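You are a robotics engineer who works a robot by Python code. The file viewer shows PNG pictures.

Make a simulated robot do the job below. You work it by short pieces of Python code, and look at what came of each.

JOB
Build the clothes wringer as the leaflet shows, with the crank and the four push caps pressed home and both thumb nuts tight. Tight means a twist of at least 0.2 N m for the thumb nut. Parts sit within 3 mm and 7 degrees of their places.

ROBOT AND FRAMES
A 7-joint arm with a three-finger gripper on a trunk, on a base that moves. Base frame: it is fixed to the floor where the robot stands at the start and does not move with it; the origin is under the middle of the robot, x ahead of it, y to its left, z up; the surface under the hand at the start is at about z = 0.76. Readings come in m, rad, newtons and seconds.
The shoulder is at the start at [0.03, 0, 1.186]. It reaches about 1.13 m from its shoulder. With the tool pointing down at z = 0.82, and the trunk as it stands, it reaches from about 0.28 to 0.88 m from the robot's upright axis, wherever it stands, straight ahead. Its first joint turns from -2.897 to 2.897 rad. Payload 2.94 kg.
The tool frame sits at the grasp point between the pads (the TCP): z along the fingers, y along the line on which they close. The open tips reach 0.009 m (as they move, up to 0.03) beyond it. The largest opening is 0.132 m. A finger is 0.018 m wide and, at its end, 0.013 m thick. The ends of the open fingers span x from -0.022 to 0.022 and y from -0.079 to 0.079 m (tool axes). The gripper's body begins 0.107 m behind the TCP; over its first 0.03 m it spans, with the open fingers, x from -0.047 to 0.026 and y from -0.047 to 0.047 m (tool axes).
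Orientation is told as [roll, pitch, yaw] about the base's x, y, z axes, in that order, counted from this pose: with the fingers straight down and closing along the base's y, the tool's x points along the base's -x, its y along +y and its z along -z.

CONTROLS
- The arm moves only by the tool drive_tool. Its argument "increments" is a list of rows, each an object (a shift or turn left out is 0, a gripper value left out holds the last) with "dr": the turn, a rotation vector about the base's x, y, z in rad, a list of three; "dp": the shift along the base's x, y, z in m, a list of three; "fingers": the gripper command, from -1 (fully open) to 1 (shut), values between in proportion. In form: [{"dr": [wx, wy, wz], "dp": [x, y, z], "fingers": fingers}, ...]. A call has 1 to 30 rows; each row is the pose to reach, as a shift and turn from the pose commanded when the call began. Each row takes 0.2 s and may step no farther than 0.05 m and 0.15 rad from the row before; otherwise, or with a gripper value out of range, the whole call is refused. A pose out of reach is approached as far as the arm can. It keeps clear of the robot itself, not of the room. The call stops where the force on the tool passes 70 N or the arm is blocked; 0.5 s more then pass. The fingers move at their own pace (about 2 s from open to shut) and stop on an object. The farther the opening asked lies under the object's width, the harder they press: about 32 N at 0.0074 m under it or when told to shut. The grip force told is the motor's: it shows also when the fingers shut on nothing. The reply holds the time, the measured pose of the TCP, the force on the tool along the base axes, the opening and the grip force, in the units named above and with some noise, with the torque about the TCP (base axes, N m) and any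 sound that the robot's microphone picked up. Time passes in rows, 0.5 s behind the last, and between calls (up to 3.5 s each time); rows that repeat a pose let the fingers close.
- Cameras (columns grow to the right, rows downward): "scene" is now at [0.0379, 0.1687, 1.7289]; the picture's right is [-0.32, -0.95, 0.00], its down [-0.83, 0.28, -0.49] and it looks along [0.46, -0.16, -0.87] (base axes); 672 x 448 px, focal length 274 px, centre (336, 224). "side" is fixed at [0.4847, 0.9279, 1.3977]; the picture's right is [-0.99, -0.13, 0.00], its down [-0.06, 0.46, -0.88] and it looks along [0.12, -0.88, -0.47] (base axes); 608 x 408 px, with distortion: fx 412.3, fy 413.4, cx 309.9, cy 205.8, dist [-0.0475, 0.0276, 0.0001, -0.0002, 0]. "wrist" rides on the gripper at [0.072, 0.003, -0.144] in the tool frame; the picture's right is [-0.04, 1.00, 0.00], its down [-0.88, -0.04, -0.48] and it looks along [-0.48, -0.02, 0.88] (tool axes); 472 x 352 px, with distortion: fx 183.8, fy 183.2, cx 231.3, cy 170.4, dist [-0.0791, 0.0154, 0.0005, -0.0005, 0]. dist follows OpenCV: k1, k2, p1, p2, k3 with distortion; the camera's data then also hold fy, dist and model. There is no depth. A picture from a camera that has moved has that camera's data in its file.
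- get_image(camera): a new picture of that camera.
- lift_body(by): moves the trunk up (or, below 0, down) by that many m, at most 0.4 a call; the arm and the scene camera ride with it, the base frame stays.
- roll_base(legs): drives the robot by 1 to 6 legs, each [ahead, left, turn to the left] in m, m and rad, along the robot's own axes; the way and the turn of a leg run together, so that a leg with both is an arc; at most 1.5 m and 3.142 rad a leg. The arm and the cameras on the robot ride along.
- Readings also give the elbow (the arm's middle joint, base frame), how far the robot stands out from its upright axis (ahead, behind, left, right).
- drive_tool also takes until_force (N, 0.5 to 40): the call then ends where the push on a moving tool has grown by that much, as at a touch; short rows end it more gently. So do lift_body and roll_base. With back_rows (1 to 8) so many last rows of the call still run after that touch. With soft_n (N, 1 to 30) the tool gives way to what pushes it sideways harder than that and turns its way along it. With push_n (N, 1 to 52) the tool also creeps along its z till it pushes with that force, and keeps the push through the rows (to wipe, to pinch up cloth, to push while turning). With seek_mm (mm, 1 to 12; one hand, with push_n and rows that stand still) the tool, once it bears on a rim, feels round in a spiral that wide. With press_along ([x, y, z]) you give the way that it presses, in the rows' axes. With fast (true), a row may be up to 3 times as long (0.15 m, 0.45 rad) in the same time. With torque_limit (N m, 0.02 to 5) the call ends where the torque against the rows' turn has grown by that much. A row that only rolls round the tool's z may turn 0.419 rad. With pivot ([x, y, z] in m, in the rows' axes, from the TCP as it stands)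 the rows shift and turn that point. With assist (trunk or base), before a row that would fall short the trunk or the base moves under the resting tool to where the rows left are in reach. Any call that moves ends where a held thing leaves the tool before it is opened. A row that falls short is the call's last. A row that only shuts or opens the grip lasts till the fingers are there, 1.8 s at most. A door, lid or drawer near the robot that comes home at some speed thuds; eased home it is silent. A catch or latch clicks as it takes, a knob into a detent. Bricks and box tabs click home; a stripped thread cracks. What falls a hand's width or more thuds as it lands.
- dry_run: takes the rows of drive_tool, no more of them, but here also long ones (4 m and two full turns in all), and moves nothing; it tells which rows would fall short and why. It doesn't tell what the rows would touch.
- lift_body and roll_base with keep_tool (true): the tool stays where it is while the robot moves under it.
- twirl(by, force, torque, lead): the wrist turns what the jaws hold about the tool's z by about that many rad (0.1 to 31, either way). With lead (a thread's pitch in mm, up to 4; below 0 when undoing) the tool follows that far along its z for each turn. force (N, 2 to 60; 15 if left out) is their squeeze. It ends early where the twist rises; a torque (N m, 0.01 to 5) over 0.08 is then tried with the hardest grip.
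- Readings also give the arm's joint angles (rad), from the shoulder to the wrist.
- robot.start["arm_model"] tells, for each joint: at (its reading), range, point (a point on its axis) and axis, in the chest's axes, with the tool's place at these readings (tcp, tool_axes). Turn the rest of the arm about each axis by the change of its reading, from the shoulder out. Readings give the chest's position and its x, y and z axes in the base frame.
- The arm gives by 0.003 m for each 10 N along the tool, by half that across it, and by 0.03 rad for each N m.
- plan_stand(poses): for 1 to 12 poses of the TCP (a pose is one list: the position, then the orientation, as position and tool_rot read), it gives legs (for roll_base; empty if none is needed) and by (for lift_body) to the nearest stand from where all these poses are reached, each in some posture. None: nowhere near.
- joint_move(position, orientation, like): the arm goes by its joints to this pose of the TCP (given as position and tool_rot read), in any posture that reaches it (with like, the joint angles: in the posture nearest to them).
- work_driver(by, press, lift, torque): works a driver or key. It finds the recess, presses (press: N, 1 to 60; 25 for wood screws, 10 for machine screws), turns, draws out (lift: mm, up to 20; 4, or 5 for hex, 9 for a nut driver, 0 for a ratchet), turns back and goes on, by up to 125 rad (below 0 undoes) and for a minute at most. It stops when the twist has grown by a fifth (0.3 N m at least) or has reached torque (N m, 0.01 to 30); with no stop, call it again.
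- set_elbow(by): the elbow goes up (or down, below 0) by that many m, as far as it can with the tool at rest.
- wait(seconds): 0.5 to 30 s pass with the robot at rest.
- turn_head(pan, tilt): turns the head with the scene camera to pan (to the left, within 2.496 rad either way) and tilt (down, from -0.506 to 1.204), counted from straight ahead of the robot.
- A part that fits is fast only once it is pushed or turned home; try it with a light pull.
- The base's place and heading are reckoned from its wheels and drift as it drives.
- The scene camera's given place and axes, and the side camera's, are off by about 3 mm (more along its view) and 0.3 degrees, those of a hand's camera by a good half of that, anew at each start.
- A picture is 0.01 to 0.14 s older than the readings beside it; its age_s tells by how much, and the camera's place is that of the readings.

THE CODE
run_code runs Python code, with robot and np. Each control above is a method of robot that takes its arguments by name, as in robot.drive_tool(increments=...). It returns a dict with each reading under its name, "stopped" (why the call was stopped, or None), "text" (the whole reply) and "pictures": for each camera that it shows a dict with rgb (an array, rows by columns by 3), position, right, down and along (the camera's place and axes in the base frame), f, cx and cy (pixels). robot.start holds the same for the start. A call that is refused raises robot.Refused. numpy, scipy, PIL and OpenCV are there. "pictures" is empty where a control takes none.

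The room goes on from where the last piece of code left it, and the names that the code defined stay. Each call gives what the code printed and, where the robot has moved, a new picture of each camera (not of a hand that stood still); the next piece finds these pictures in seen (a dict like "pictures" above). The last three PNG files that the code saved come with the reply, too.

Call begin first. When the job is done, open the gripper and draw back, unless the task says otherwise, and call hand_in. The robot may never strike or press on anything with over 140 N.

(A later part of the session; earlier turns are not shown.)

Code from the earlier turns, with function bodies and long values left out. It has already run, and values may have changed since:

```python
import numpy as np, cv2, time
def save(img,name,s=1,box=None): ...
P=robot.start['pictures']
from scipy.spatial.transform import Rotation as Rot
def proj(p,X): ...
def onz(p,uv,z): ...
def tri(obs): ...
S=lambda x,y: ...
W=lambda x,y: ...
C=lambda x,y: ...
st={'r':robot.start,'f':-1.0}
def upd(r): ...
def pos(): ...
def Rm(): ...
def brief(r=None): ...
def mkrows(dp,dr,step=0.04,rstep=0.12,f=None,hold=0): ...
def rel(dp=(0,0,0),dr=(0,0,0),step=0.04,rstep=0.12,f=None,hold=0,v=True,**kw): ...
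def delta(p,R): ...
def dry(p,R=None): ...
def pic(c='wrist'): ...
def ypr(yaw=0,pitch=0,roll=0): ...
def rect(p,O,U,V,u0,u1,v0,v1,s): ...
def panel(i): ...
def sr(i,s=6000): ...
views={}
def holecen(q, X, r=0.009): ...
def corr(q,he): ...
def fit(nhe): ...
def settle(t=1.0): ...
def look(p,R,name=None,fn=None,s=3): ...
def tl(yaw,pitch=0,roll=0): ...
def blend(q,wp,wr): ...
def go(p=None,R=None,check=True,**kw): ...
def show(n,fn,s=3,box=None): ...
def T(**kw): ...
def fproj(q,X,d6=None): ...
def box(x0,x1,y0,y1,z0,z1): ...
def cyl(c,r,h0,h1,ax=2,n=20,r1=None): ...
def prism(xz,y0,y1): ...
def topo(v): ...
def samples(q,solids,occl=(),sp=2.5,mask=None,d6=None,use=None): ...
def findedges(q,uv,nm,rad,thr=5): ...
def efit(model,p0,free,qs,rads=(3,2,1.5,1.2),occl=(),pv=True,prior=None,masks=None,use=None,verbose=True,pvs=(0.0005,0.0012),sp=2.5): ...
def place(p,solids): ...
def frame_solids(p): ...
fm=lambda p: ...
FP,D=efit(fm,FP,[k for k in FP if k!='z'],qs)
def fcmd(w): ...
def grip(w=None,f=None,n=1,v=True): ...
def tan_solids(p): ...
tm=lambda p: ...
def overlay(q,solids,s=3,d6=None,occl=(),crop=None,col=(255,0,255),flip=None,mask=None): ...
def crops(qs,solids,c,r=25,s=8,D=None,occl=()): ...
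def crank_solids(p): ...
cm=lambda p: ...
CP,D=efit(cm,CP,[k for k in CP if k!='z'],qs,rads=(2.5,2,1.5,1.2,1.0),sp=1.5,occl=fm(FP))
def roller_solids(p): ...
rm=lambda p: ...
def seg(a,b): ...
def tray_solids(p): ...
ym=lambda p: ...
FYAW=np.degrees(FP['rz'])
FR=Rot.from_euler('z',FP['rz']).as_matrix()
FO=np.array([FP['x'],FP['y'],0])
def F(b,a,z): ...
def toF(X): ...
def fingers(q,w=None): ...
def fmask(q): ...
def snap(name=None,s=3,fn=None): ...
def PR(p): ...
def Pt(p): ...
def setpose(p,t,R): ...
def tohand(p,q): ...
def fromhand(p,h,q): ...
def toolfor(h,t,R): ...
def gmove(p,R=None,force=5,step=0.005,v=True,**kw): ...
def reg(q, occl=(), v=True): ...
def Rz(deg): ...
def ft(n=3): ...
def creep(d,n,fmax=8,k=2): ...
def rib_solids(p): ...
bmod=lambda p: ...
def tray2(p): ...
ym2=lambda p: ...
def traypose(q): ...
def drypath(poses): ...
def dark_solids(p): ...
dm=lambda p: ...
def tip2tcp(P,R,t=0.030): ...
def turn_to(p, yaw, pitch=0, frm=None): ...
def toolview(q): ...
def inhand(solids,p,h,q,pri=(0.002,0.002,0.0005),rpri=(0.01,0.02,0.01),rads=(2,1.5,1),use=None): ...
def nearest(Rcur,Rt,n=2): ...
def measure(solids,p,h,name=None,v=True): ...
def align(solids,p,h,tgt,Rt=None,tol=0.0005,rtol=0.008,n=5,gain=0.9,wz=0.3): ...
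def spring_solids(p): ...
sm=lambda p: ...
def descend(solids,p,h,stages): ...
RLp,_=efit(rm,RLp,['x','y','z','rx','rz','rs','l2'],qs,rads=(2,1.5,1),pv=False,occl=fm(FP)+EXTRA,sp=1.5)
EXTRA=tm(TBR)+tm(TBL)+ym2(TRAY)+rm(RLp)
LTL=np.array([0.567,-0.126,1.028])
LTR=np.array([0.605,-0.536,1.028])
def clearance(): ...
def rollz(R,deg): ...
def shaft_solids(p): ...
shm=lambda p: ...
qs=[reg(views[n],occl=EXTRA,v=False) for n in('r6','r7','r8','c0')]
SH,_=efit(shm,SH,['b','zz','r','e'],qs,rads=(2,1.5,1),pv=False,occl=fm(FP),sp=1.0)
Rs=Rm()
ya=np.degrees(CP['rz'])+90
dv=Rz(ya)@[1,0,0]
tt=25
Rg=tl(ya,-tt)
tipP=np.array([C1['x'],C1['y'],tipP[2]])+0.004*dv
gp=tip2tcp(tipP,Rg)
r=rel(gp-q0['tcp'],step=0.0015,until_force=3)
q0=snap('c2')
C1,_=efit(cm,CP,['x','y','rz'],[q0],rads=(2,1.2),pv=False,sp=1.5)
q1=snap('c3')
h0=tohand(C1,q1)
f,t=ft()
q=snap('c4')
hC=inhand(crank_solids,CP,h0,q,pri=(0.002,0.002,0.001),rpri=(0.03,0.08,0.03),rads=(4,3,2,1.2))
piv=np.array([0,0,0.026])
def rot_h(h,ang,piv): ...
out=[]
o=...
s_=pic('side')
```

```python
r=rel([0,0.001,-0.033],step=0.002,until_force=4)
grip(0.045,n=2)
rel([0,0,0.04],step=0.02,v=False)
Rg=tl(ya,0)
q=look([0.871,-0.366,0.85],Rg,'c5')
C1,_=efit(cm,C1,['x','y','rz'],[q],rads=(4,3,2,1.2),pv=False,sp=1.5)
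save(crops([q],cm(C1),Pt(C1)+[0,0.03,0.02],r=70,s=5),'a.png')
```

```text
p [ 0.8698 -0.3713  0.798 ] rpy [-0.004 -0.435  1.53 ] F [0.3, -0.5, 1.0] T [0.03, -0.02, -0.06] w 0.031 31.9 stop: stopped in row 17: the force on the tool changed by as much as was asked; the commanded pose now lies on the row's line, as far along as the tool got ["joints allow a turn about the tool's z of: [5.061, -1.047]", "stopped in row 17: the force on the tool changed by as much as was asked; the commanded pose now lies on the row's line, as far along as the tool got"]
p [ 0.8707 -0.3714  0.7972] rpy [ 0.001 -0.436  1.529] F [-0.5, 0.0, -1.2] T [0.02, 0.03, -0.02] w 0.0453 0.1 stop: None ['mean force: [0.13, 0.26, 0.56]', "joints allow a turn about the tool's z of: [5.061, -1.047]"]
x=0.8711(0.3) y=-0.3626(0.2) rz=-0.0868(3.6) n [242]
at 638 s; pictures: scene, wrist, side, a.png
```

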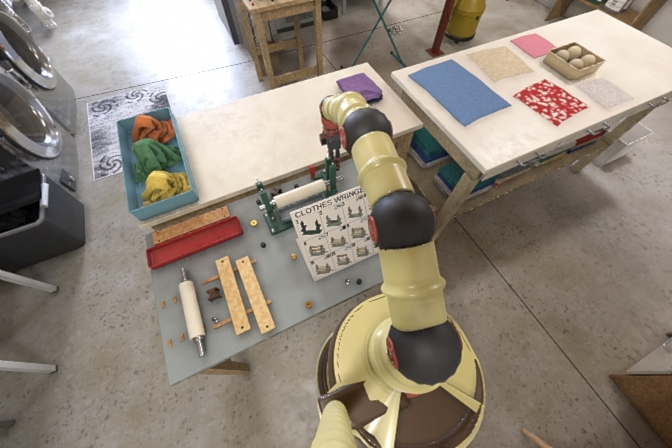

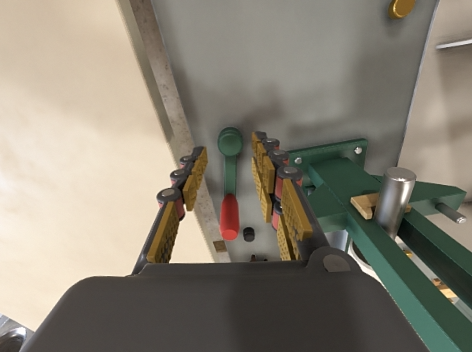

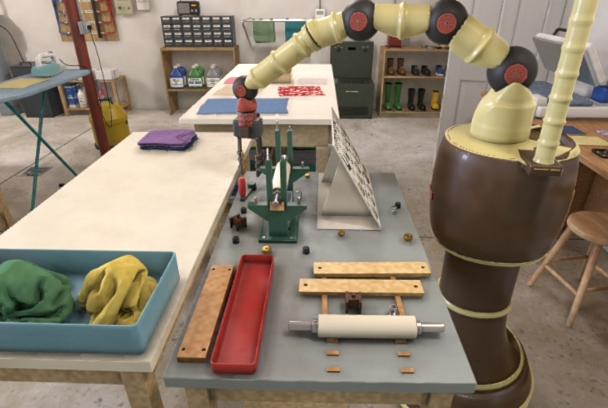

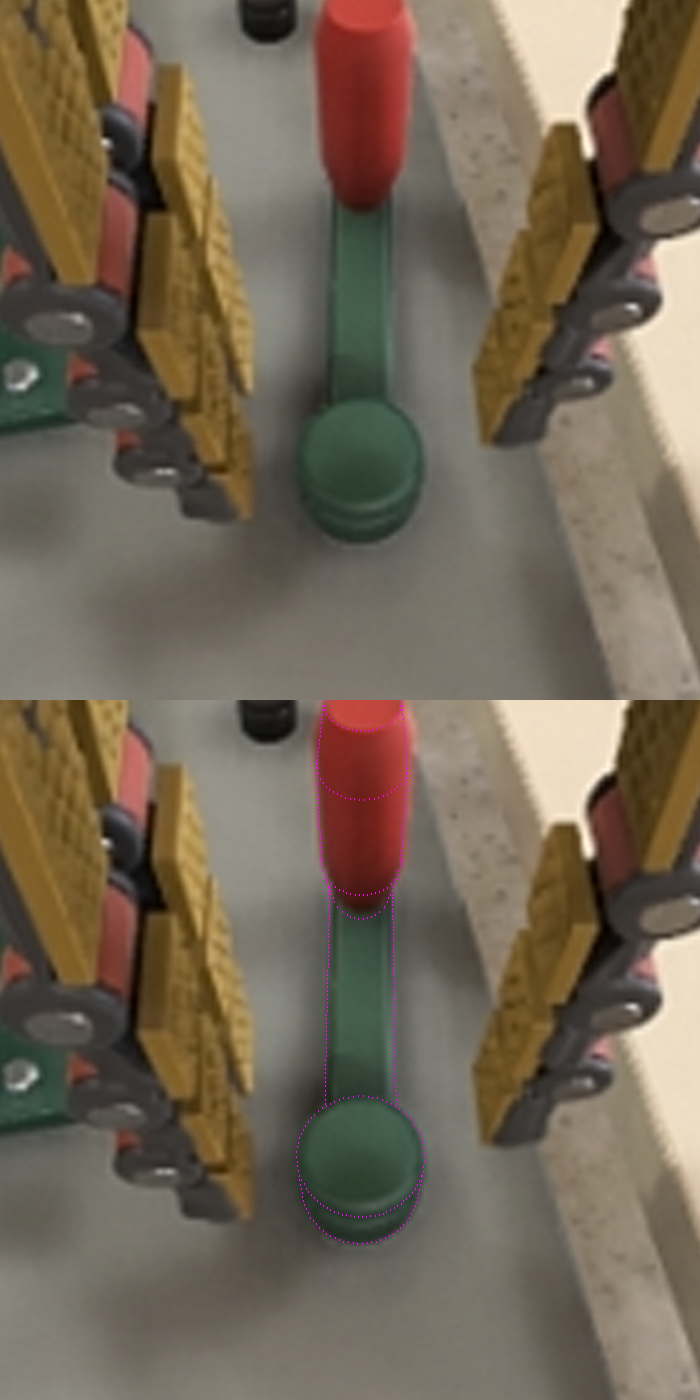

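```python
ya=np.degrees(C1['rz'])+90; Rg=tl(ya,0)
gp=np.array([C1['x'],C1['y'],0.7925])
r=gmove(gp+[0,0,0.008],Rg,force=3,step=0.004); assert not r['stopped']
def fine(model,p,gpf,Rg,n=3,tol=0.0006,free=('x','y','rz'),occl=(),rads=(2,1.2)):
    # bring the tool to gpf(part pose), part and tool seen in one picture
    for i in range(n+1):
        settle(0.8); q=snap(); p,_=efit(model,p,list(free),[q],rads=rads,pv=False,sp=1.5,verbose=False,occl=occl,prior=dict(x=0.01,y=0.01))
        e=gpf(p)-q['tcp']; dr=Rot.from_matrix(Rg@q['R'].T).as_rotvec(); print('err mm',(e*1000).round(1),'mrad',(dr*1000).round(0))
        if np.linalg.norm(e*[1,1,0.6])<tol or i==n: break
        r=rel(e*(1 if np.linalg.norm(e)>0.003 else 0.7),dr*(np.linalg.norm(dr)>0.008),step=0.002,until_force=3,v=False)
        if r['stopped']: settle(0.8); q=snap(); break
    return p,q
C1,q0=fine(cm,C1,lambda p:np.array([p['x'],p['y'],0.7925]),Rg)
grip(f=1,n=2); settle(); q1=snap('c6')
h0=tohand(C1,q1); h0[0][1]=-0.0003; print(h0)
rel([0,0,0.02],step=0.004); f,t=ft(); print(f@FR.T,t@FR.T); q=snap('c7')
hC=inhand(crank_solids,CP,h0,q,pri=(0.002,0.002,0.001),rpri=(0.03,0.08,0.03),rads=(4,3,2,1.2)); o=fromhand(CP,hC,q)
save(crops([q],cm(o),Pt(o)+[0,0.03,0.02],r=80,s=4),'a.png')
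```

```text
p [ 0.8709 -0.3625  0.8016] rpy [0.001 0.006 1.484] F [-0.2, 0.1, 0.3] T [0.02, -0.01, -0.02] w 0.0453 0.1 stop: None ["joints allow a turn about the tool's z of: [4.538, -1.396]"]
err mm [-0.1 -0.5 -8.8] mrad [ 5. -1. -1.]
err mm [-0.2  1.8 -0.3] mrad [ 5. -1. -0.]
err mm [-0.1  1.5 -0.8] mrad [ 5. -1. -1.]
err mm [-0.1  0.1 -0.4] mrad [ 5. -1. -0.]
p [ 0.8701 -0.3616  0.7933] rpy [ 0.002 -0.002  1.487] F [0.0, -0.7, 1.2] T [-0.01, -0.01, 0.05] w 0.0307 32.2 stop: None ['mean force: [-0.28, -0.43, 0.33]', "joints allow a turn about the tool's z of: [4.538, -1.396]"]
(array([ 0.0007, -0.0003,  0.0325]), array([[ 0.0133, -0.9999, -0.0008],
       [-0.9999, -0.0133,  0.002 ],
       [-0.002 ,  0.0008, -1.    ]]))
p [ 0.8707 -0.3624  0.8135] rpy [0.002 0.004 1.486] F [0.1, 1.1, -1.7] T [-0.09, 0.01, 0.02] w 0.0307 31.7 stop: None ["joints allow a turn about the tool's z of: [4.538, -1.396]"]
[ 0.0667  0.1233 -1.67  ] [-0.07    0.0033 -0.0167]
x=0.0006(0.5) y=0.0001(0.3) z=0.0334(0.8) rx=0.0204(8.2) ry=0.0027(13.4) rz=0.0123(4.6) n [229]
at 652 s; pictures: scene, wrist, side, a.png
```

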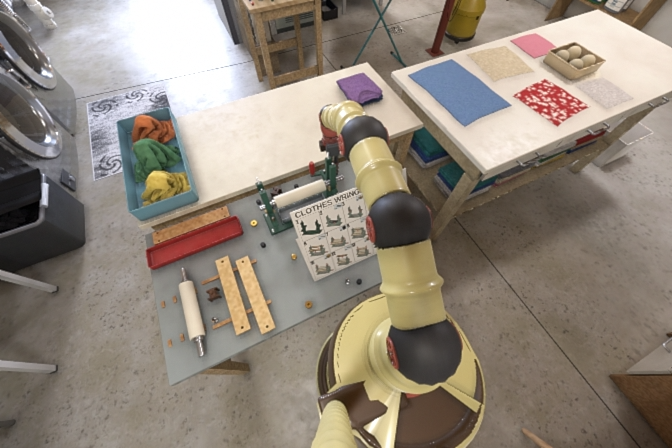

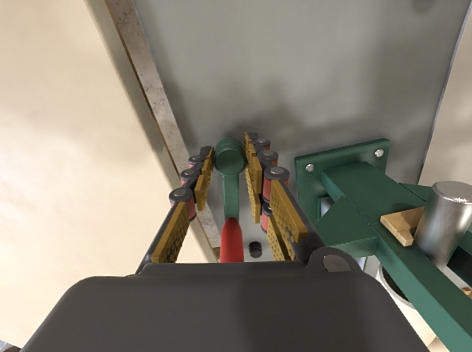

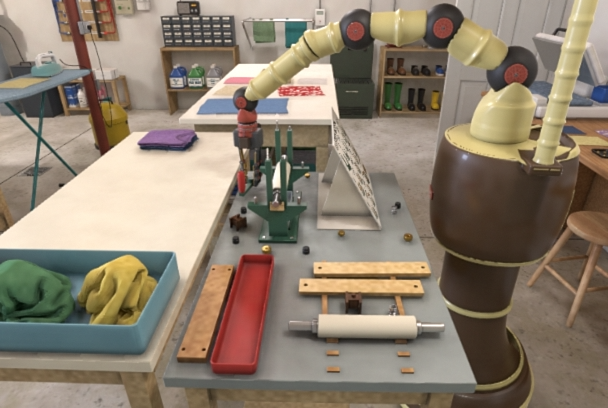

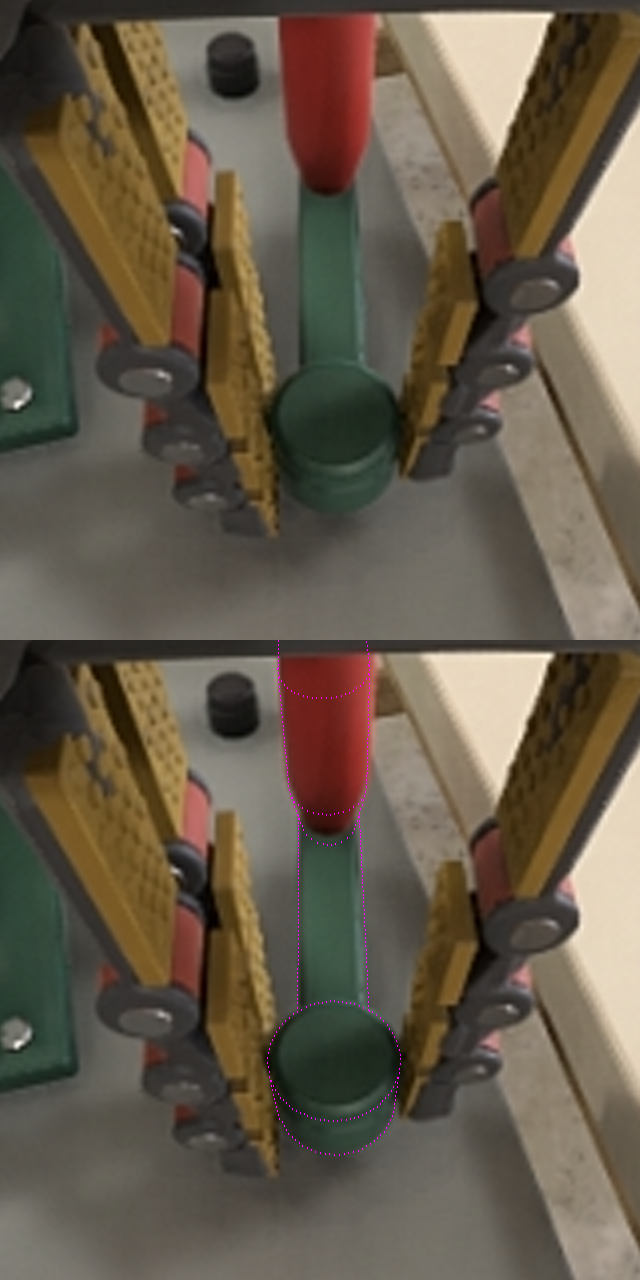

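```python
go([0.865,-0.38,0.95],Rg,v=False,step=0.02)
go([0.83,-0.44,0.97],tl(0,0),v=False,step=0.02,rstep=0.08)
go([0.80,-0.44,0.97],tl(FYAW-90,0),v=False,step=0.02,rstep=0.08)
go(F(0.02,-0.24,0.96),tl(FYAW-90,50),v=False,step=0.02,rstep=0.08); clearance()
settle(); q=snap('c8'); hC1=inhand(crank_solids,CP,hC,q,pri=(0.002,0.002,0.001),rpri=(0.03,0.08,0.03),rads=(3,2,1.2))
upd(robot.turn_head(pan=-1.2,tilt=1.0)); s_=pic('scene'); save(s_['rgb'],'a.png',2); qq=s_
```

```text
forearm axis to leaflet top 0.196, hand axis 0.179 joints [0.457, 1.009, 0.321, 0.843, 0.702, 1.546, 0.759]
x=0.0005(0.5) y=0.0002(0.3) z=0.0341(0.8) rx=-0.0200(7.7) ry=0.0401(11.8) rz=-0.0031(4.2) n [234]
at 668 s; pictures: scene, wrist, side, a.png
```

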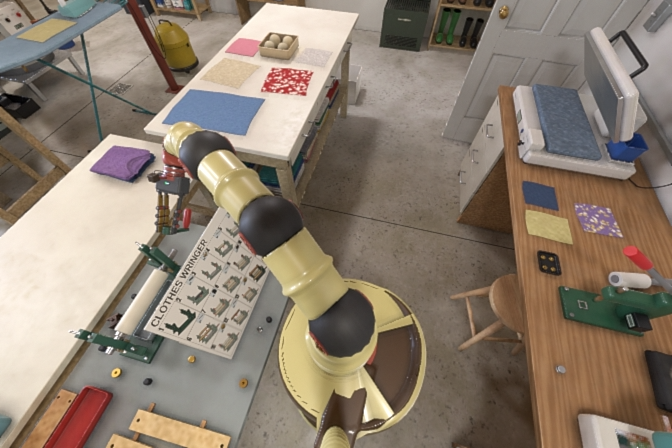

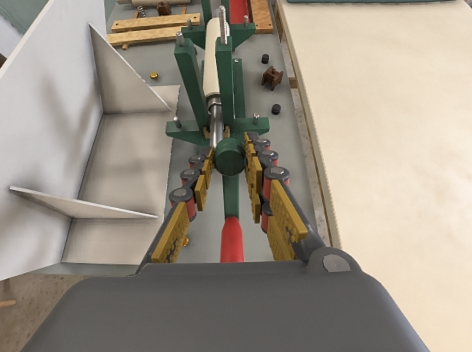

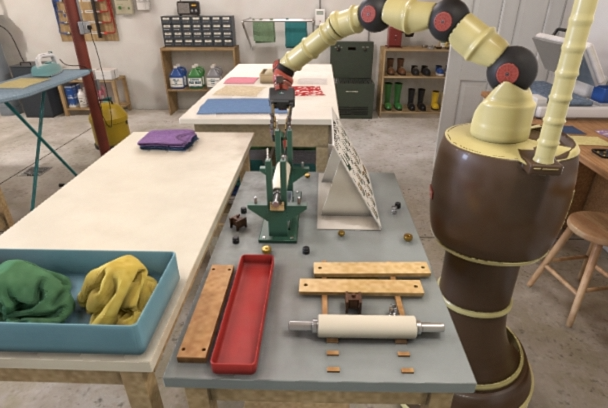

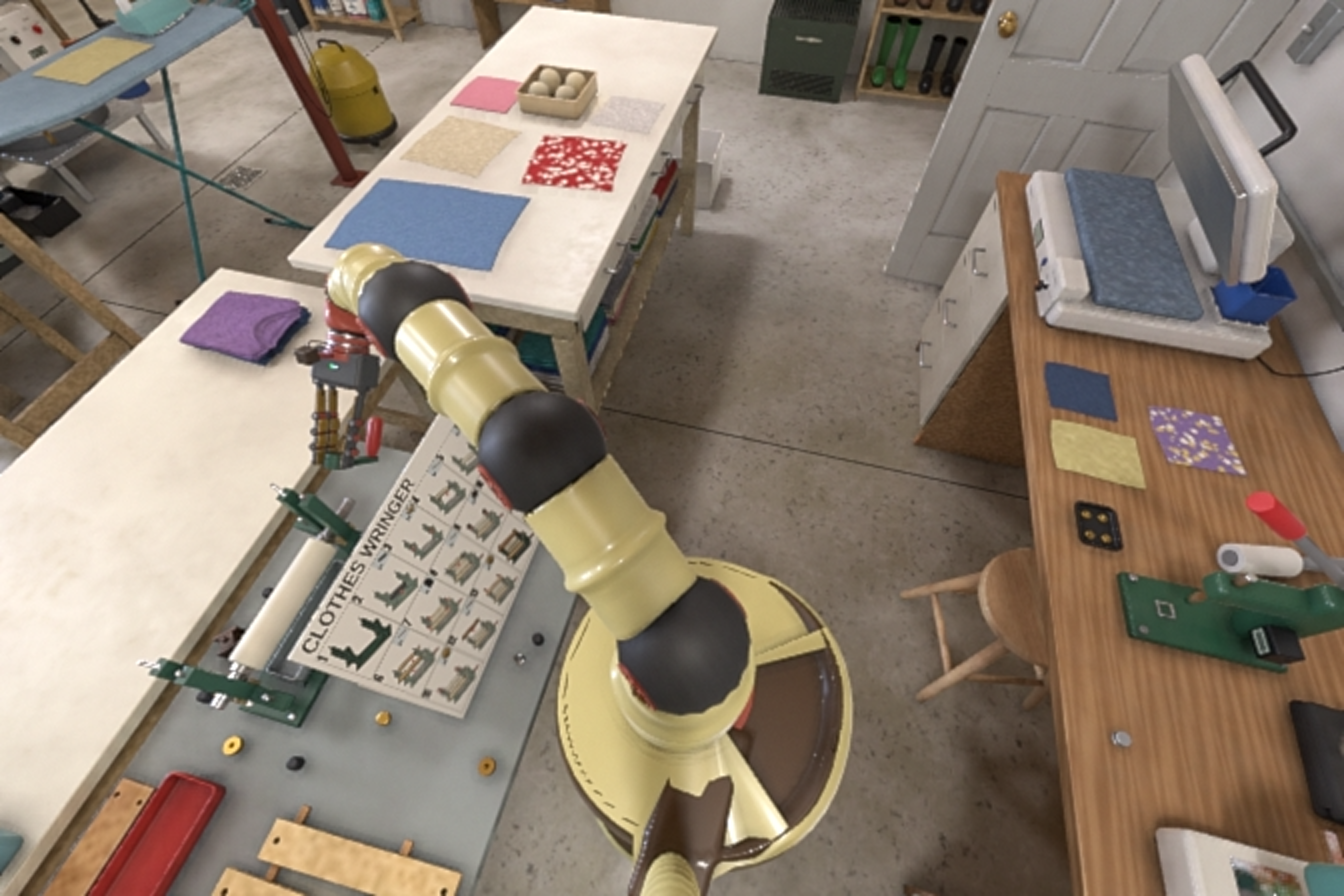

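```python
print(onz(qq,(583/2,320/2),0.88))
r=upd(robot.roll_base(legs=[[0.015,-0.30,0]],keep_tool=True)); print(r['text']); clearance()
settle(); q=snap('c9')
FPold=dict(FP)
o=fromhand(CP,hC,q)
FP2,_=efit(fm,FP,['x','y','rz'],[q],rads=(6,4,3,2,1.2),pv=False,occl=cm(o)+EXTRA,prior=dict(x=0.01,y=0.01))
save(overlay(q,fm(FP2),3,mask=q['mask'],occl=cm(o)),'a.png')
```

```text
[ 0.5688 -0.9163  0.88  ]
clock: 674.7
position: [0.7734, -0.4167, 0.9608]
tool_rot: [0.001, 0.871, -1.457]
wrist_force: [-0.4, 0.6, -1.2]
wrist_torque: [0.02, 0.0, -0.01]
gripper_width: 0.0307
gripper_force: 31.4
joint angles: [0.068, 0.728, 0.494, 1.166, 0.949, 1.185, 0.806]
elbow: [0.4767, -0.6024, 1.4124]
trunk travel left (down, up): [-0.271, 0.269]
robot x, y, heading: [0.0736, -0.5764, -0.005]
stands out: [0.785, 0.289, 0.27, 0.27]
chest position: [0.0825, -0.5731, 1.2063]
chest axes: [[1.0, -0.0031, -0.0062], [0.0031, 1.0, -0.001], [0.0062, 0.001, 1.0]]
head pan, tilt: [-1.199, 1.002]
forearm axis to leaflet top 0.221, hand axis 0.180 joints [0.068, 0.728, 0.494, 1.166, 0.949, 1.185, 0.806]
x=0.7256(0.1) y=-0.1797(0.2) rz=0.1125(0.9) n [686]
at 676 s; pictures: scene, wrist, side, a.png
```

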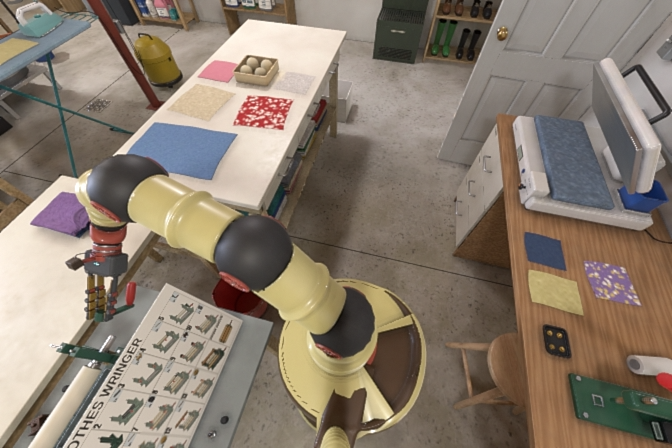

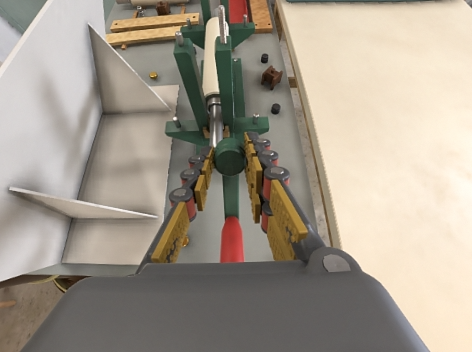

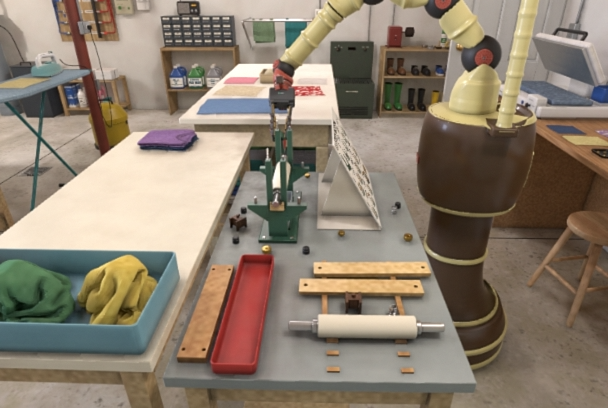

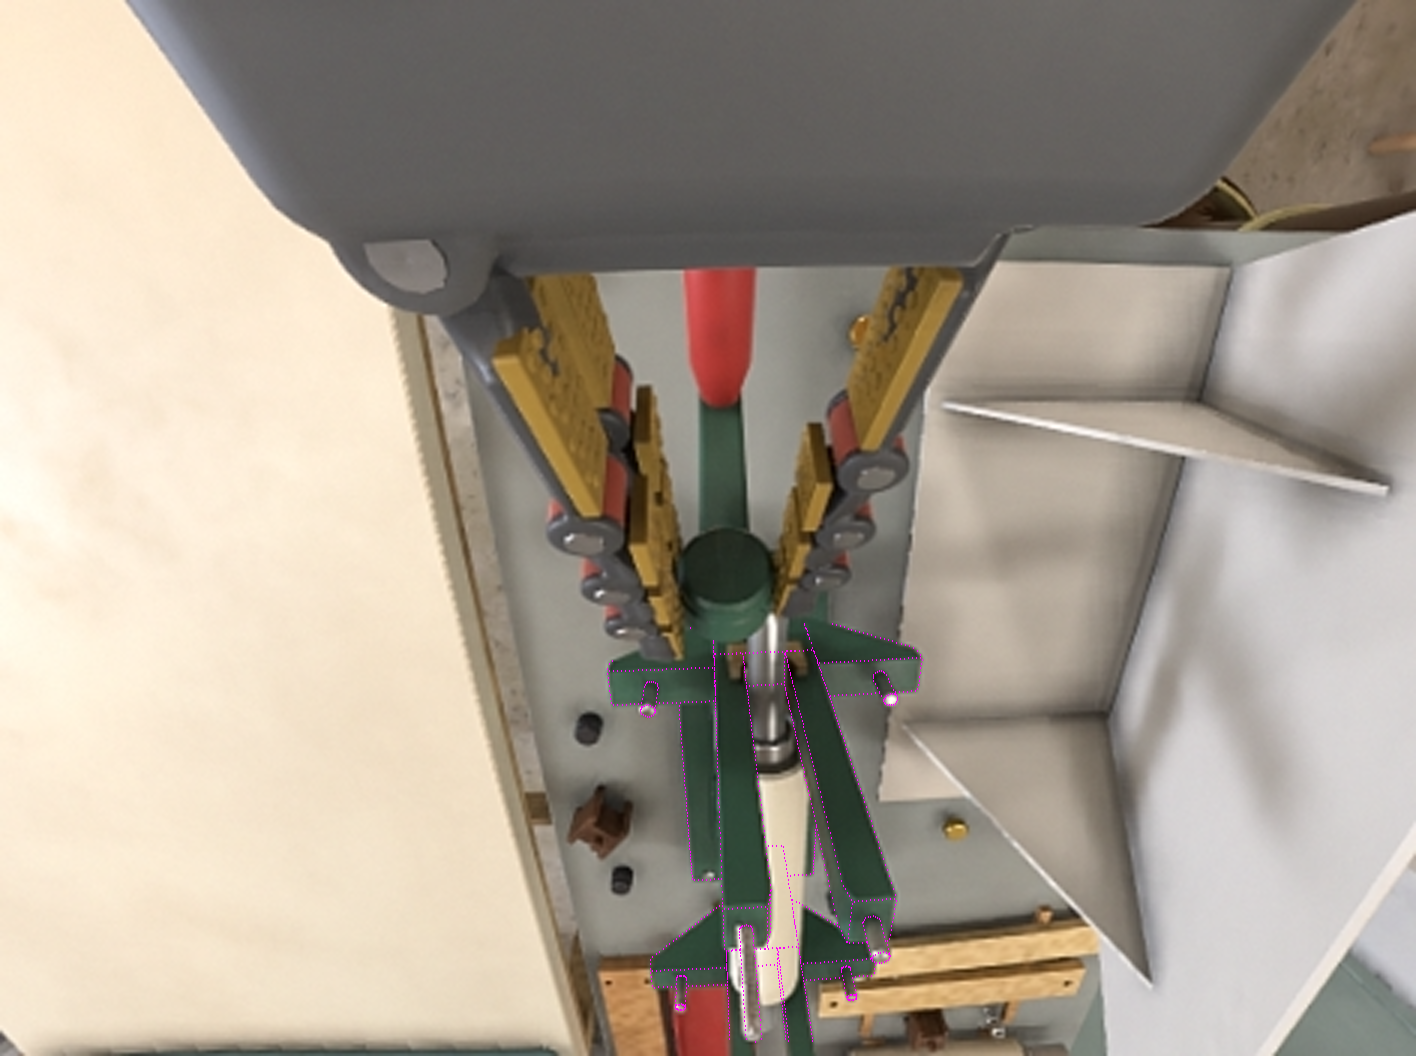

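```python
PARTS=['TRAY','TBR','TBL','RLp','RU','D1','S1']
def rebase(FPn):
    global FP,FO,FR,FYAW,EXTRA,LTL,LTR
    dR=Rz(np.degrees(FPn['rz']-FP['rz'])); O0=FO.copy(); O1=np.array([FPn['x'],FPn['y'],0])
    G=lambda X:(np.array(X)-O0)@dR.T+O1
    g=globals()
    for n in PARTS: g[n]=setpose(g[n],G(Pt(g[n])),dR@PR(g[n]))
    EXTRA=[G(v) for v in EXTRA]; LTL=G(LTL);LTR=G(LTR)
    FP=dict(FPn); FO=O1; FR=Rz(np.degrees(FP['rz'])); FYAW=np.degrees(FP['rz'])
rebase(FP2)
RH=lambda:tl(FYAW-90,90)
drypath([(F(0.0,-0.25,0.93),tl(FYAW-90,75)),(F(0.0,-0.25,0.90),RH()),(F(0.0,-0.25,0.884),RH()),(F(0.0,-0.195,0.884),RH())])
go(F(0.0,-0.25,0.94),tl(FYAW-90,70),v=False,step=0.02,rstep=0.06); clearance()
go(F(0.0,-0.25,0.93),tl(FYAW-90,82),v=False,step=0.02,rstep=0.06); clearance()
r=gmove(F(0.0,-0.25,0.905),RH(),step=0.005,rstep=0.03); clearance()
settle(); q=snap('c10',3,'a.png')
```

```text
4 every row is in reach
forearm axis to leaflet top 0.193, hand axis 0.168 joints [0.155, 0.88, 0.529, 1.101, 1.155, 1.443, 0.604]
forearm axis to leaflet top 0.176, hand axis 0.182 joints [0.169, 1.023, 0.508, 1.009, 1.251, 1.614, 0.567]
p [ 0.7531 -0.4281  0.9036] rpy [-2.477  1.568  2.344] F [0.5, 0.0, -1.9] T [-0.01, 0.01, -0.01] w 0.0307 31.9 stop: None ["joints allow a turn about the tool's z of: [2.443, -3.84]"]
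forearm axis to leaflet top 0.156, hand axis 0.202 joints [0.176, 1.168, 0.487, 0.918, 1.325, 1.726, 0.543]
at 681 s; pictures: scene, wrist, side, a.png
```

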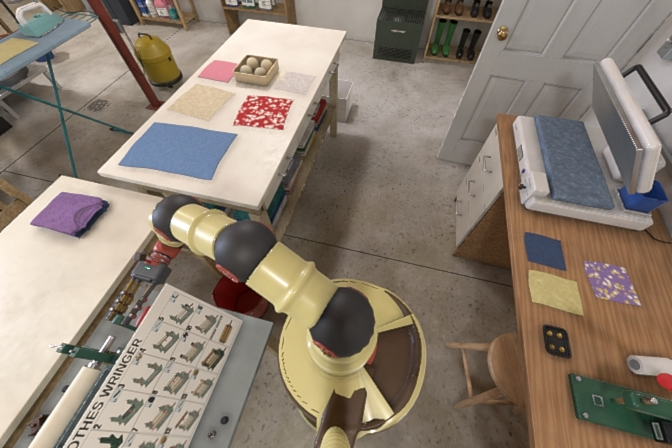

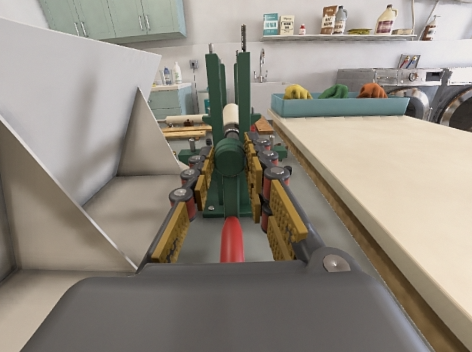

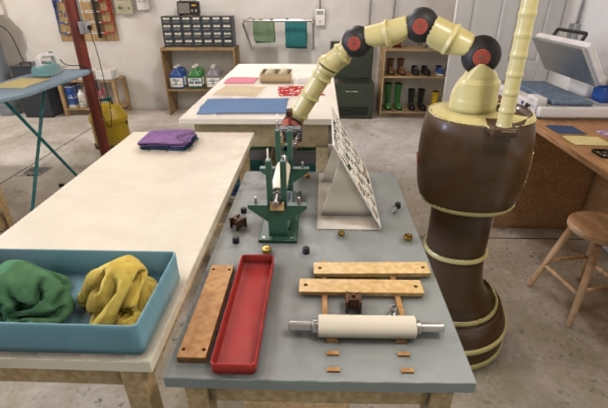

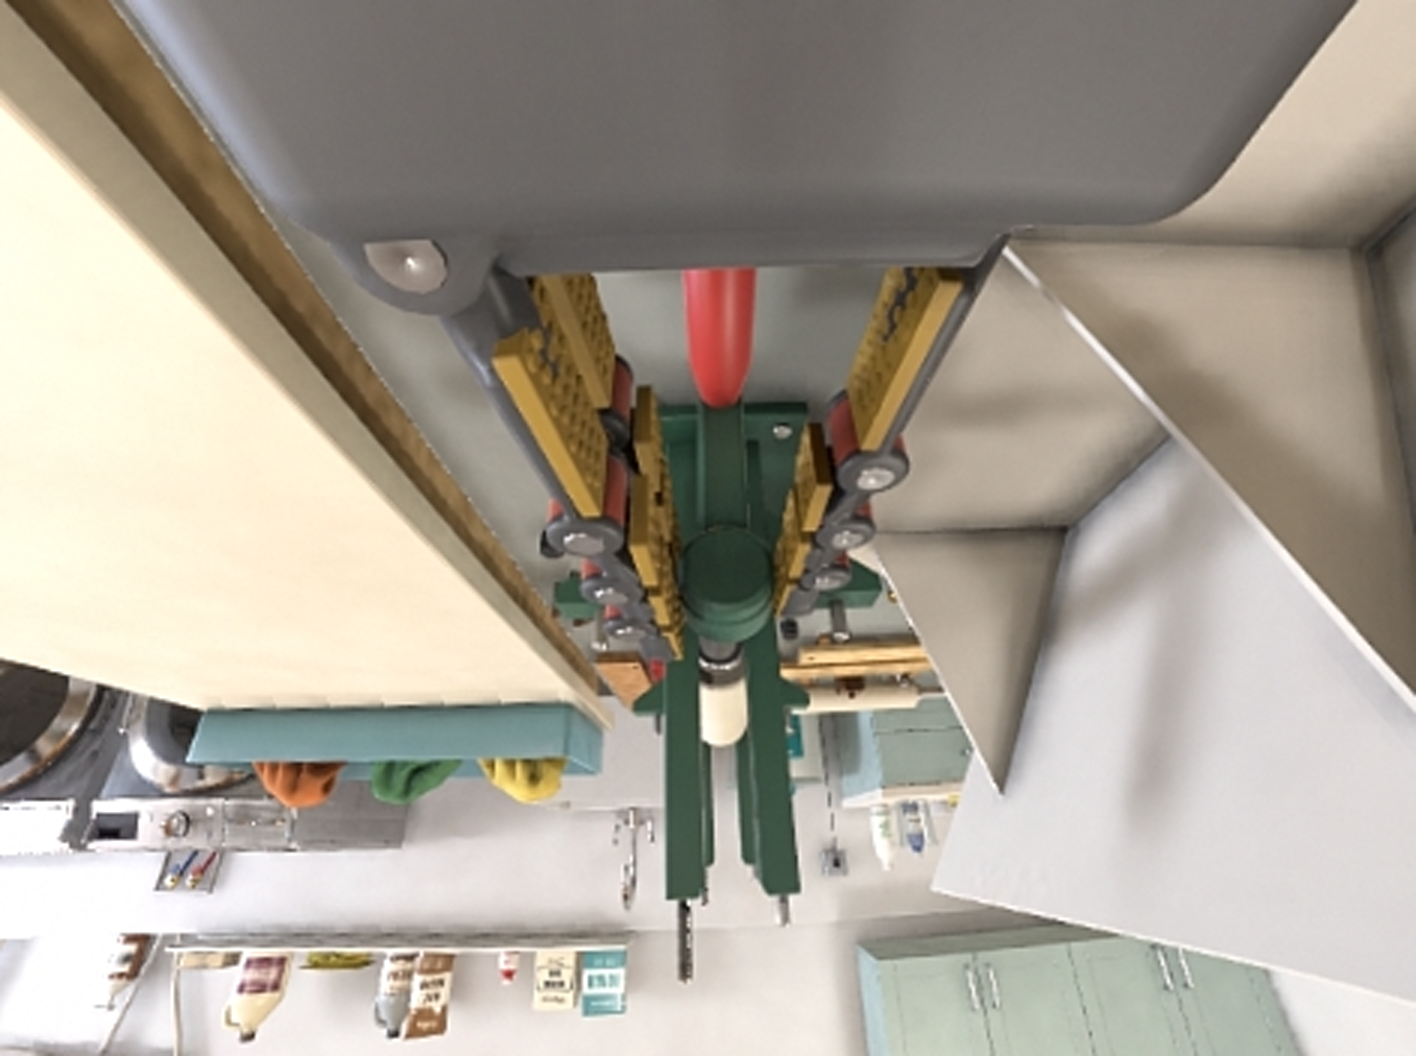

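```python
hC=(np.array([0.0005,0.0001,0.0328]),Rz(np.degrees(0.0))@np.array([[0,-1,0],[-1,0,0],[0,0,-1.]]))
for n in('c7','c8','c9','c10'): h_=inhand(crank_solids,CP,hC,views[n],pri=(0.002,0.002,0.0005),rpri=(0.01,0.01,0.03),rads=(2,1.2))
hC=(hC[0],Rz(np.degrees(-0.002))@hC[1])
RtC=FR@np.array([[-1,0,0],[0,0,-1],[0,-1,0.]])
def measure(solids,p,h,name=None,v=True,Rt=None):
    settle(0.8); q=snap(name); q=reg(q,occl=place(fromhand(p,h,q),solids(p))+EXTRA,v=False); st['q']=q
    o=fromhand(p,h,q); Rt=st.get('Rt'); Rr=nearest(PR(o),FR) if Rt is None else Rt; e=Rot.from_matrix(FR.T@PR(o)@Rr.T@FR).as_rotvec()
    if v: print('obj in frame',toF(Pt(o)),'rot mrad',(e*1000).round(0),'F',(np.array(st['r']['mean force'])@FR).round(1),'T',(np.array(st['r']['wrist_torque'])@FR).round(2))
    return q,o
st['Rt']=RtC
q,o=align(crank_solids,CP,hC,F(0.0012,-0.200,0.8843),Rt=RtC,n=2,tol=0.001,wz=1); clearance()
q,o=align(crank_solids,CP,hC,F(0.0012,-0.189,0.8843),Rt=RtC,n=5,tol=0.0005,wz=1,gain=0.6,rtol=0.012)
save(crops([q],cm(o)+shm(SH)+fm(FP),Pt(o),r=45,s=8)[::-1,::-1].copy(),'a.png')
```

```text
x=0.0007(0.4) y=0.0002(0.3) z=0.0330(0.5) rx=0.0050(7.1) ry=0.0010(8.2) rz=0.0207(4.5) n [230]
x=0.0006(0.3) y=0.0002(0.3) z=0.0329(0.5) rx=0.0032(6.4) ry=-0.0022(7.9) rz=0.0228(4.0) n [231]
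x=0.0005(0.3) y=0.0002(0.3) z=0.0329(0.5) rx=0.0027(6.3) ry=-0.0055(7.4) rz=0.0215(4.1) n [231]
x=0.0007(0.3) y=0.0002(0.3) z=0.0327(0.5) rx=-0.0039(6.1) ry=-0.0104(6.8) rz=0.0168(4.3) n [230]
obj in frame [-0.0014 -0.2169  0.9038] rot mrad [-3. -1. -1.] F [ 0.2 -0.1 -1.2] T [0.01 0.01 0.  ]
obj in frame [ 0.0015 -0.2016  0.8848] rot mrad [-3. -0. -2.] F [-0.3  0.  -1.5] T [-0.06 -0.    0.  ]
obj in frame [ 0.0016 -0.2002  0.8845] rot mrad [-2. -1. -1.] F [-0.   0.3 -1. ] T [-0.01 -0.02 -0.01]
forearm axis to leaflet top 0.139, hand axis 0.216 joints [0.15, 1.21, 0.482, 0.894, 1.344, 1.709, 0.538]
obj in frame [ 0.0016 -0.2002  0.8845] rot mrad [-2. -1. -1.] F [ 0.1  0.1 -1.4] T [-0.01 -0.02  0.01]
obj in frame [ 0.0011 -0.1884  0.8837] rot mrad [-2. -1. -1.] F [-0.2 -0.1 -1.3] T [-0.02  0.01 -0.04]
obj in frame [ 0.0012 -0.1882  0.8847] rot mrad [-3. -1. -1.] F [-0.1  0.1 -1.4] T [-0.04  0.01 -0.02]
obj in frame [ 0.0012 -0.1897  0.8844] rot mrad [-2. -1. -1.] F [-0.1  0.  -1.5] T [0.   0.01 0.03]
obj in frame [ 0.0012 -0.1886  0.8844] rot mrad [-2. -1. -1.] F [ 0.3  0.  -1.4] T [ 0.01  0.02 -0.04]
at 692 s; pictures: scene, wrist, side, a.png
```

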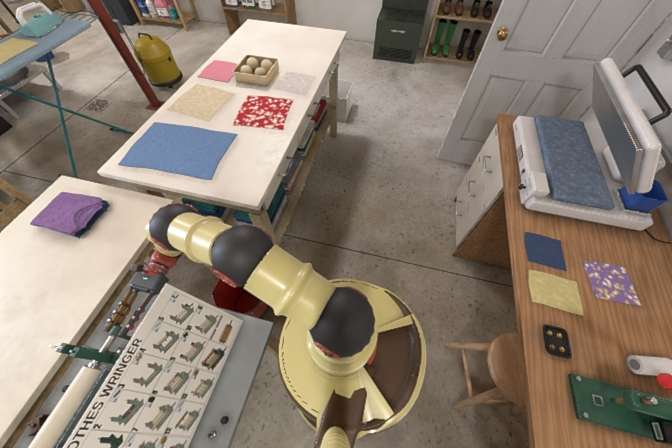

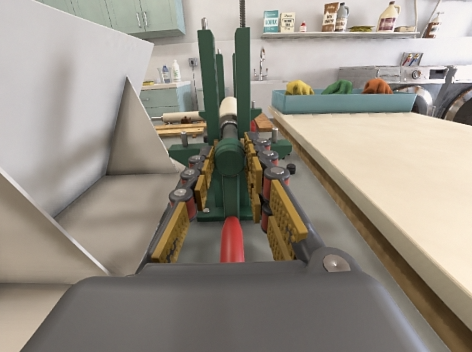

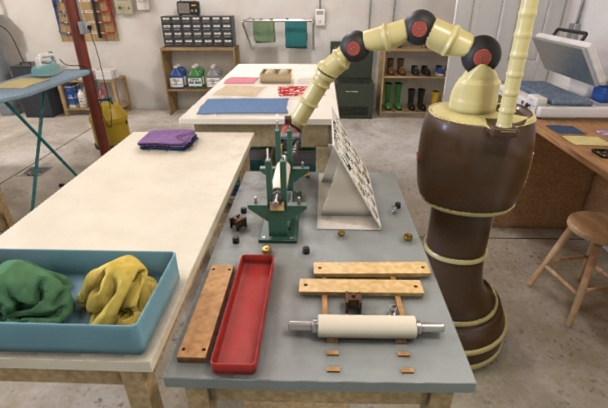

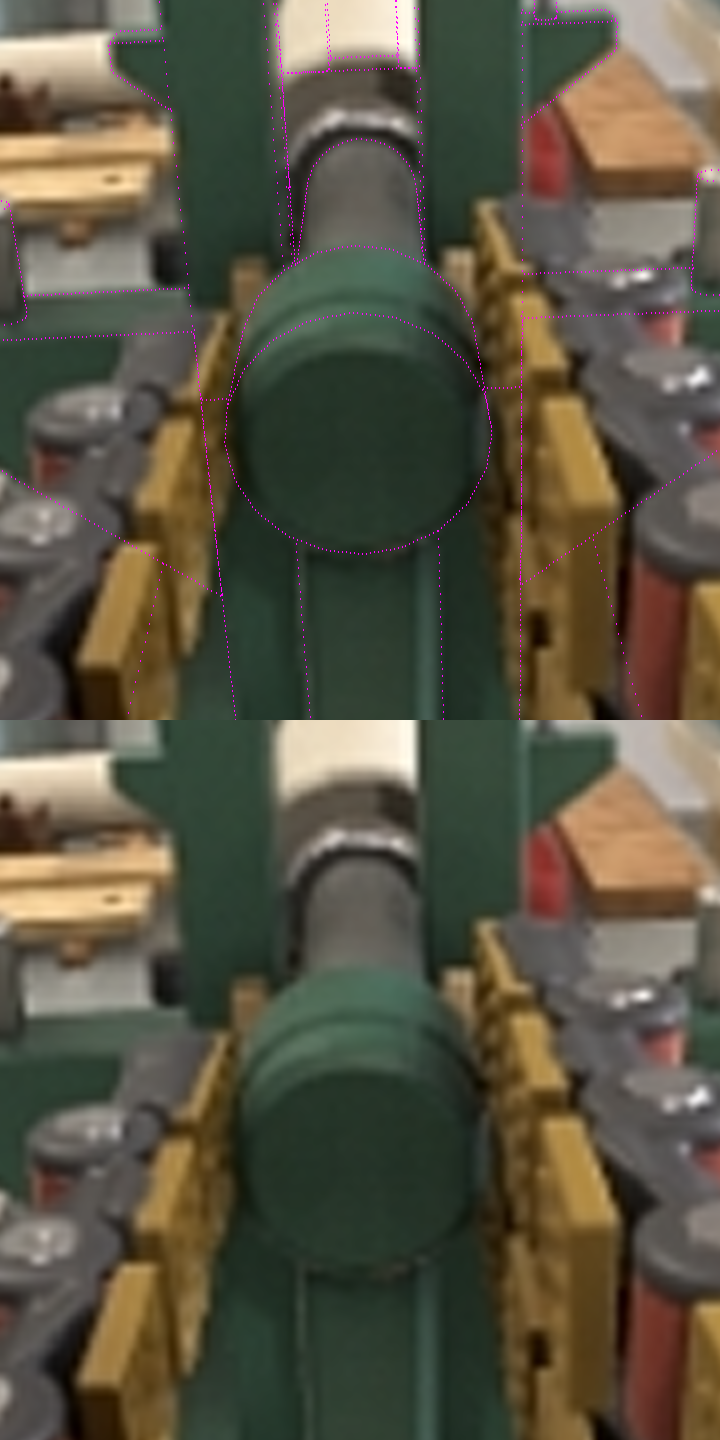

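```python
def sounds(r):
    return [l for l in r['text'].split('\n') if any(k in l.lower() for k in('sound','click','heard','thud','crack','snap','micro'))]
AV=lambda:FR@[0,1,0]
for i in range(12):
    r=rel(AV()*0.002,v=False); s=sounds(r)
    if s: print(s)
    q,o=measure(crank_solids,CP,hC)
    f=np.array(st['r']['mean force'])@FR
    if np.linalg.norm(f)>10: break
save(crops([q],cm(o)+rm(RLp),Pt(o),r=55,s=7)[::-1,::-1].copy(),'a.png')
```

```text
obj in frame [ 0.001  -0.1866  0.8841] rot mrad [-2. -1. -1.] F [-0.3 -0.3 -1.6] T [0.02 0.02 0.  ]
obj in frame [ 0.001  -0.1853  0.8837] rot mrad [-2. -1. -1.] F [ 0.2 -0.  -1.5] T [ 0.01 -0.03  0.03]
obj in frame [ 0.0013 -0.1834  0.8844] rot mrad [-2. -1. -1.] F [-0.  -2.5 -0.4] T [0.02 0.02 0.01]
obj in frame [ 0.0011 -0.1807  0.8843] rot mrad [-2. -1. -2.] F [ 0.  -0.2 -0.2] T [ 0.02 -0.05  0.  ]
obj in frame [ 0.0011 -0.1786  0.8842] rot mrad [-2. -0. -1.] F [ 0.2 -0.4 -0.2] T [ 0.05 -0.03 -0.04]
obj in frame [ 0.0017 -0.1764  0.8844] rot mrad [-2.  0. -1.] F [-0.5 -0.4  0.2] T [ 0.04 -0.01  0.  ]
obj in frame [ 0.0014 -0.1745  0.8842] rot mrad [-2. -0. -1.] F [ 0.1 -0.6 -0.2] T [ 0.02 -0.    0.03]
obj in frame [ 0.0015 -0.1729  0.8846] rot mrad [-2. -1. -1.] F [ 0.3 -0.1  0.1] T [ 0.01 -0.02 -0.04]
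obj in frame [ 0.0012 -0.1705  0.8846] rot mrad [-2. -2. -1.] F [ 0.2 -0.7 -0.4] T [0.03 0.04 0.  ]
['heard: snap']
obj in frame [ 0.0018 -0.17    0.8851] rot mrad [-4. -0.  2.] F [-1.2 -3.2  0.6] T [-0.04  0.02  0.09]
obj in frame [ 0.0014 -0.1692  0.8849] rot mrad [-3. -2.  0.] F [-0.1 -5.1  0.8] T [-0.   -0.03  0.1 ]
obj in frame [ 0.0015 -0.1689  0.8849] rot mrad [-2. -2.  0.] F [-0.4 -8.7  1.2] T [-0.03 -0.03  0.06]
at 708 s; pictures: scene, wrist, side, a.png
```

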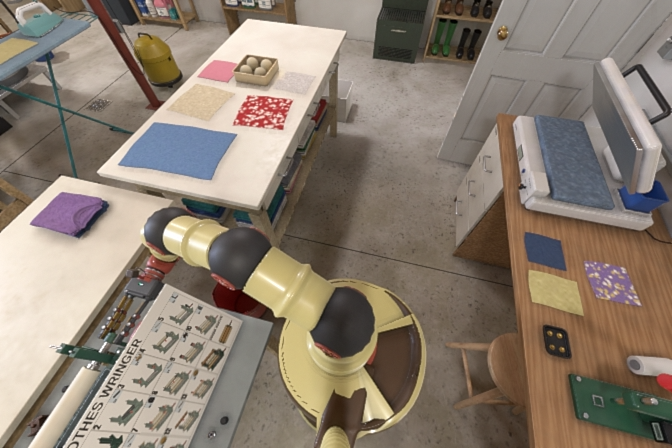

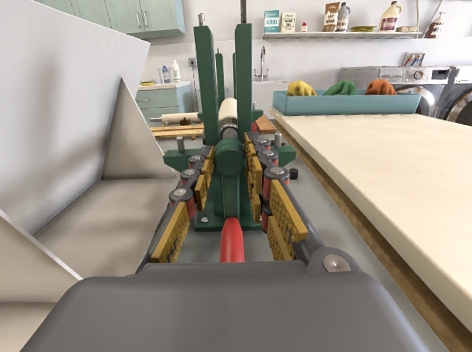

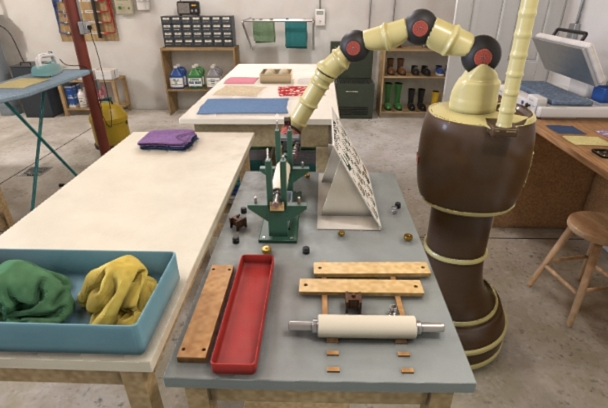

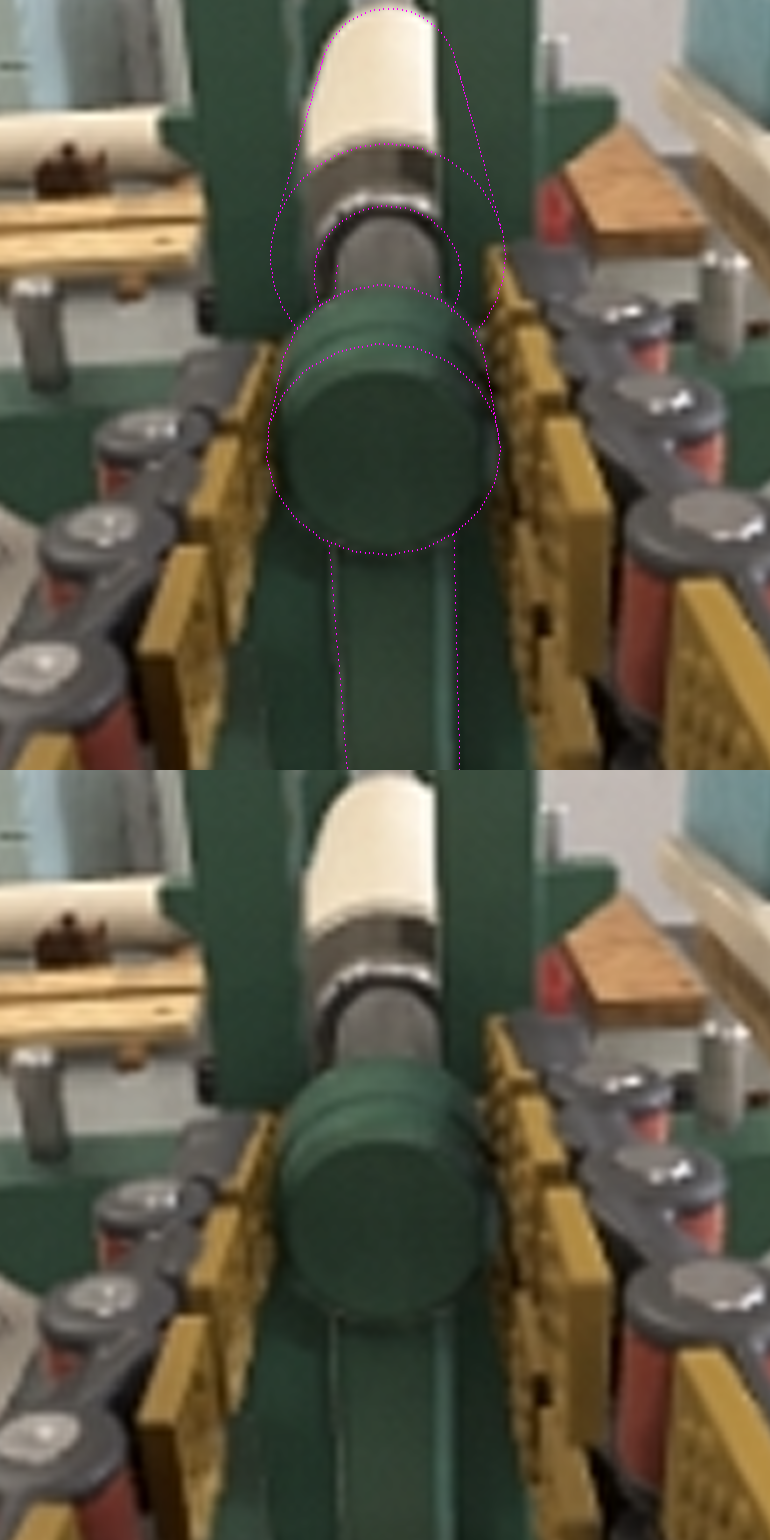

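```python
for i in range(10):
    r=rel(AV()*0.002,v=False); s=sounds(r)
    if s: print(s)
    q,o=measure(crank_solids,CP,hC)
    f=np.array(st['r']['mean force'])@FR
    if np.linalg.norm(f)>22: break
h_=inhand(crank_solids,CP,hC,q,pri=(0.002,0.002,0.002),rpri=(0.01,0.01,0.03),rads=(2,1.2))
R2,_=efit(rm,RLp,['x','y'],[q],rads=(2,1.5,1),pv=False,occl=fm(FP)+cm(o),sp=1.5); print(toF(Pt(R2)))
```

```text
obj in frame [ 0.0019 -0.1691  0.885 ] rot mrad [-3. -0. -0.] F [ -1.  -13.6  -2. ] T [-0.06  0.02  0.09]
obj in frame [ 0.0019 -0.1689  0.8851] rot mrad [-4. -1. -3.] F [ -1.  -17.7  -2.7] T [-0.02  0.    0.03]
obj in frame [ 0.0019 -0.1681  0.885 ] rot mrad [ 0. -1. -4.] F [ -0.9 -18.8  -0.3] T [0.   0.02 0.  ]
obj in frame [ 0.0018 -0.1626  0.8851] rot mrad [-2. -1. -1.] F [ -1.4 -14.7  -1.8] T [-0.06 -0.02  0.05]
obj in frame [ 0.0018 -0.1627  0.8851] rot mrad [-1. -1. -1.] F [ -4.5 -16.8   1. ] T [-0.03 -0.02  0.09]
obj in frame [ 0.0018 -0.162   0.885 ] rot mrad [-0. -1. -1.] F [ -4.4 -20.4   0.6] T [ 0.02 -0.04  0.08]
obj in frame [ 0.0017 -0.1568  0.885 ] rot mrad [ 1. -0.  1.] F [ -5.6 -14.    1.5] T [0.01 0.03 0.16]
obj in frame [ 0.0018 -0.1568  0.885 ] rot mrad [ 0. -1.  1.] F [ -5.4 -17.3   1.2] T [ 0.06 -0.01  0.09]
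obj in frame [ 0.0017 -0.1555  0.8848] rot mrad [ 0. -0. -2.] F [ -4.5 -20.6   1. ] T [0.02 0.01 0.1 ]
obj in frame [ 0.0019 -0.1506  0.8851] rot mrad [-2.  0.  0.] F [ -4.7 -13.5  -0.8] T [-0.03 -0.02  0.06]
x=0.0026(0.7) y=0.0004(0.4) z=0.0320(1.5) rx=-0.0002(6.2) ry=-0.0027(8.7) rz=0.0147(5.1) n [232]
x=0.7270(0.4) y=-0.1795(0.7) n [91]
[0.0014 0.0001 0.8832]
at 721 s; pictures: scene, wrist, side
```

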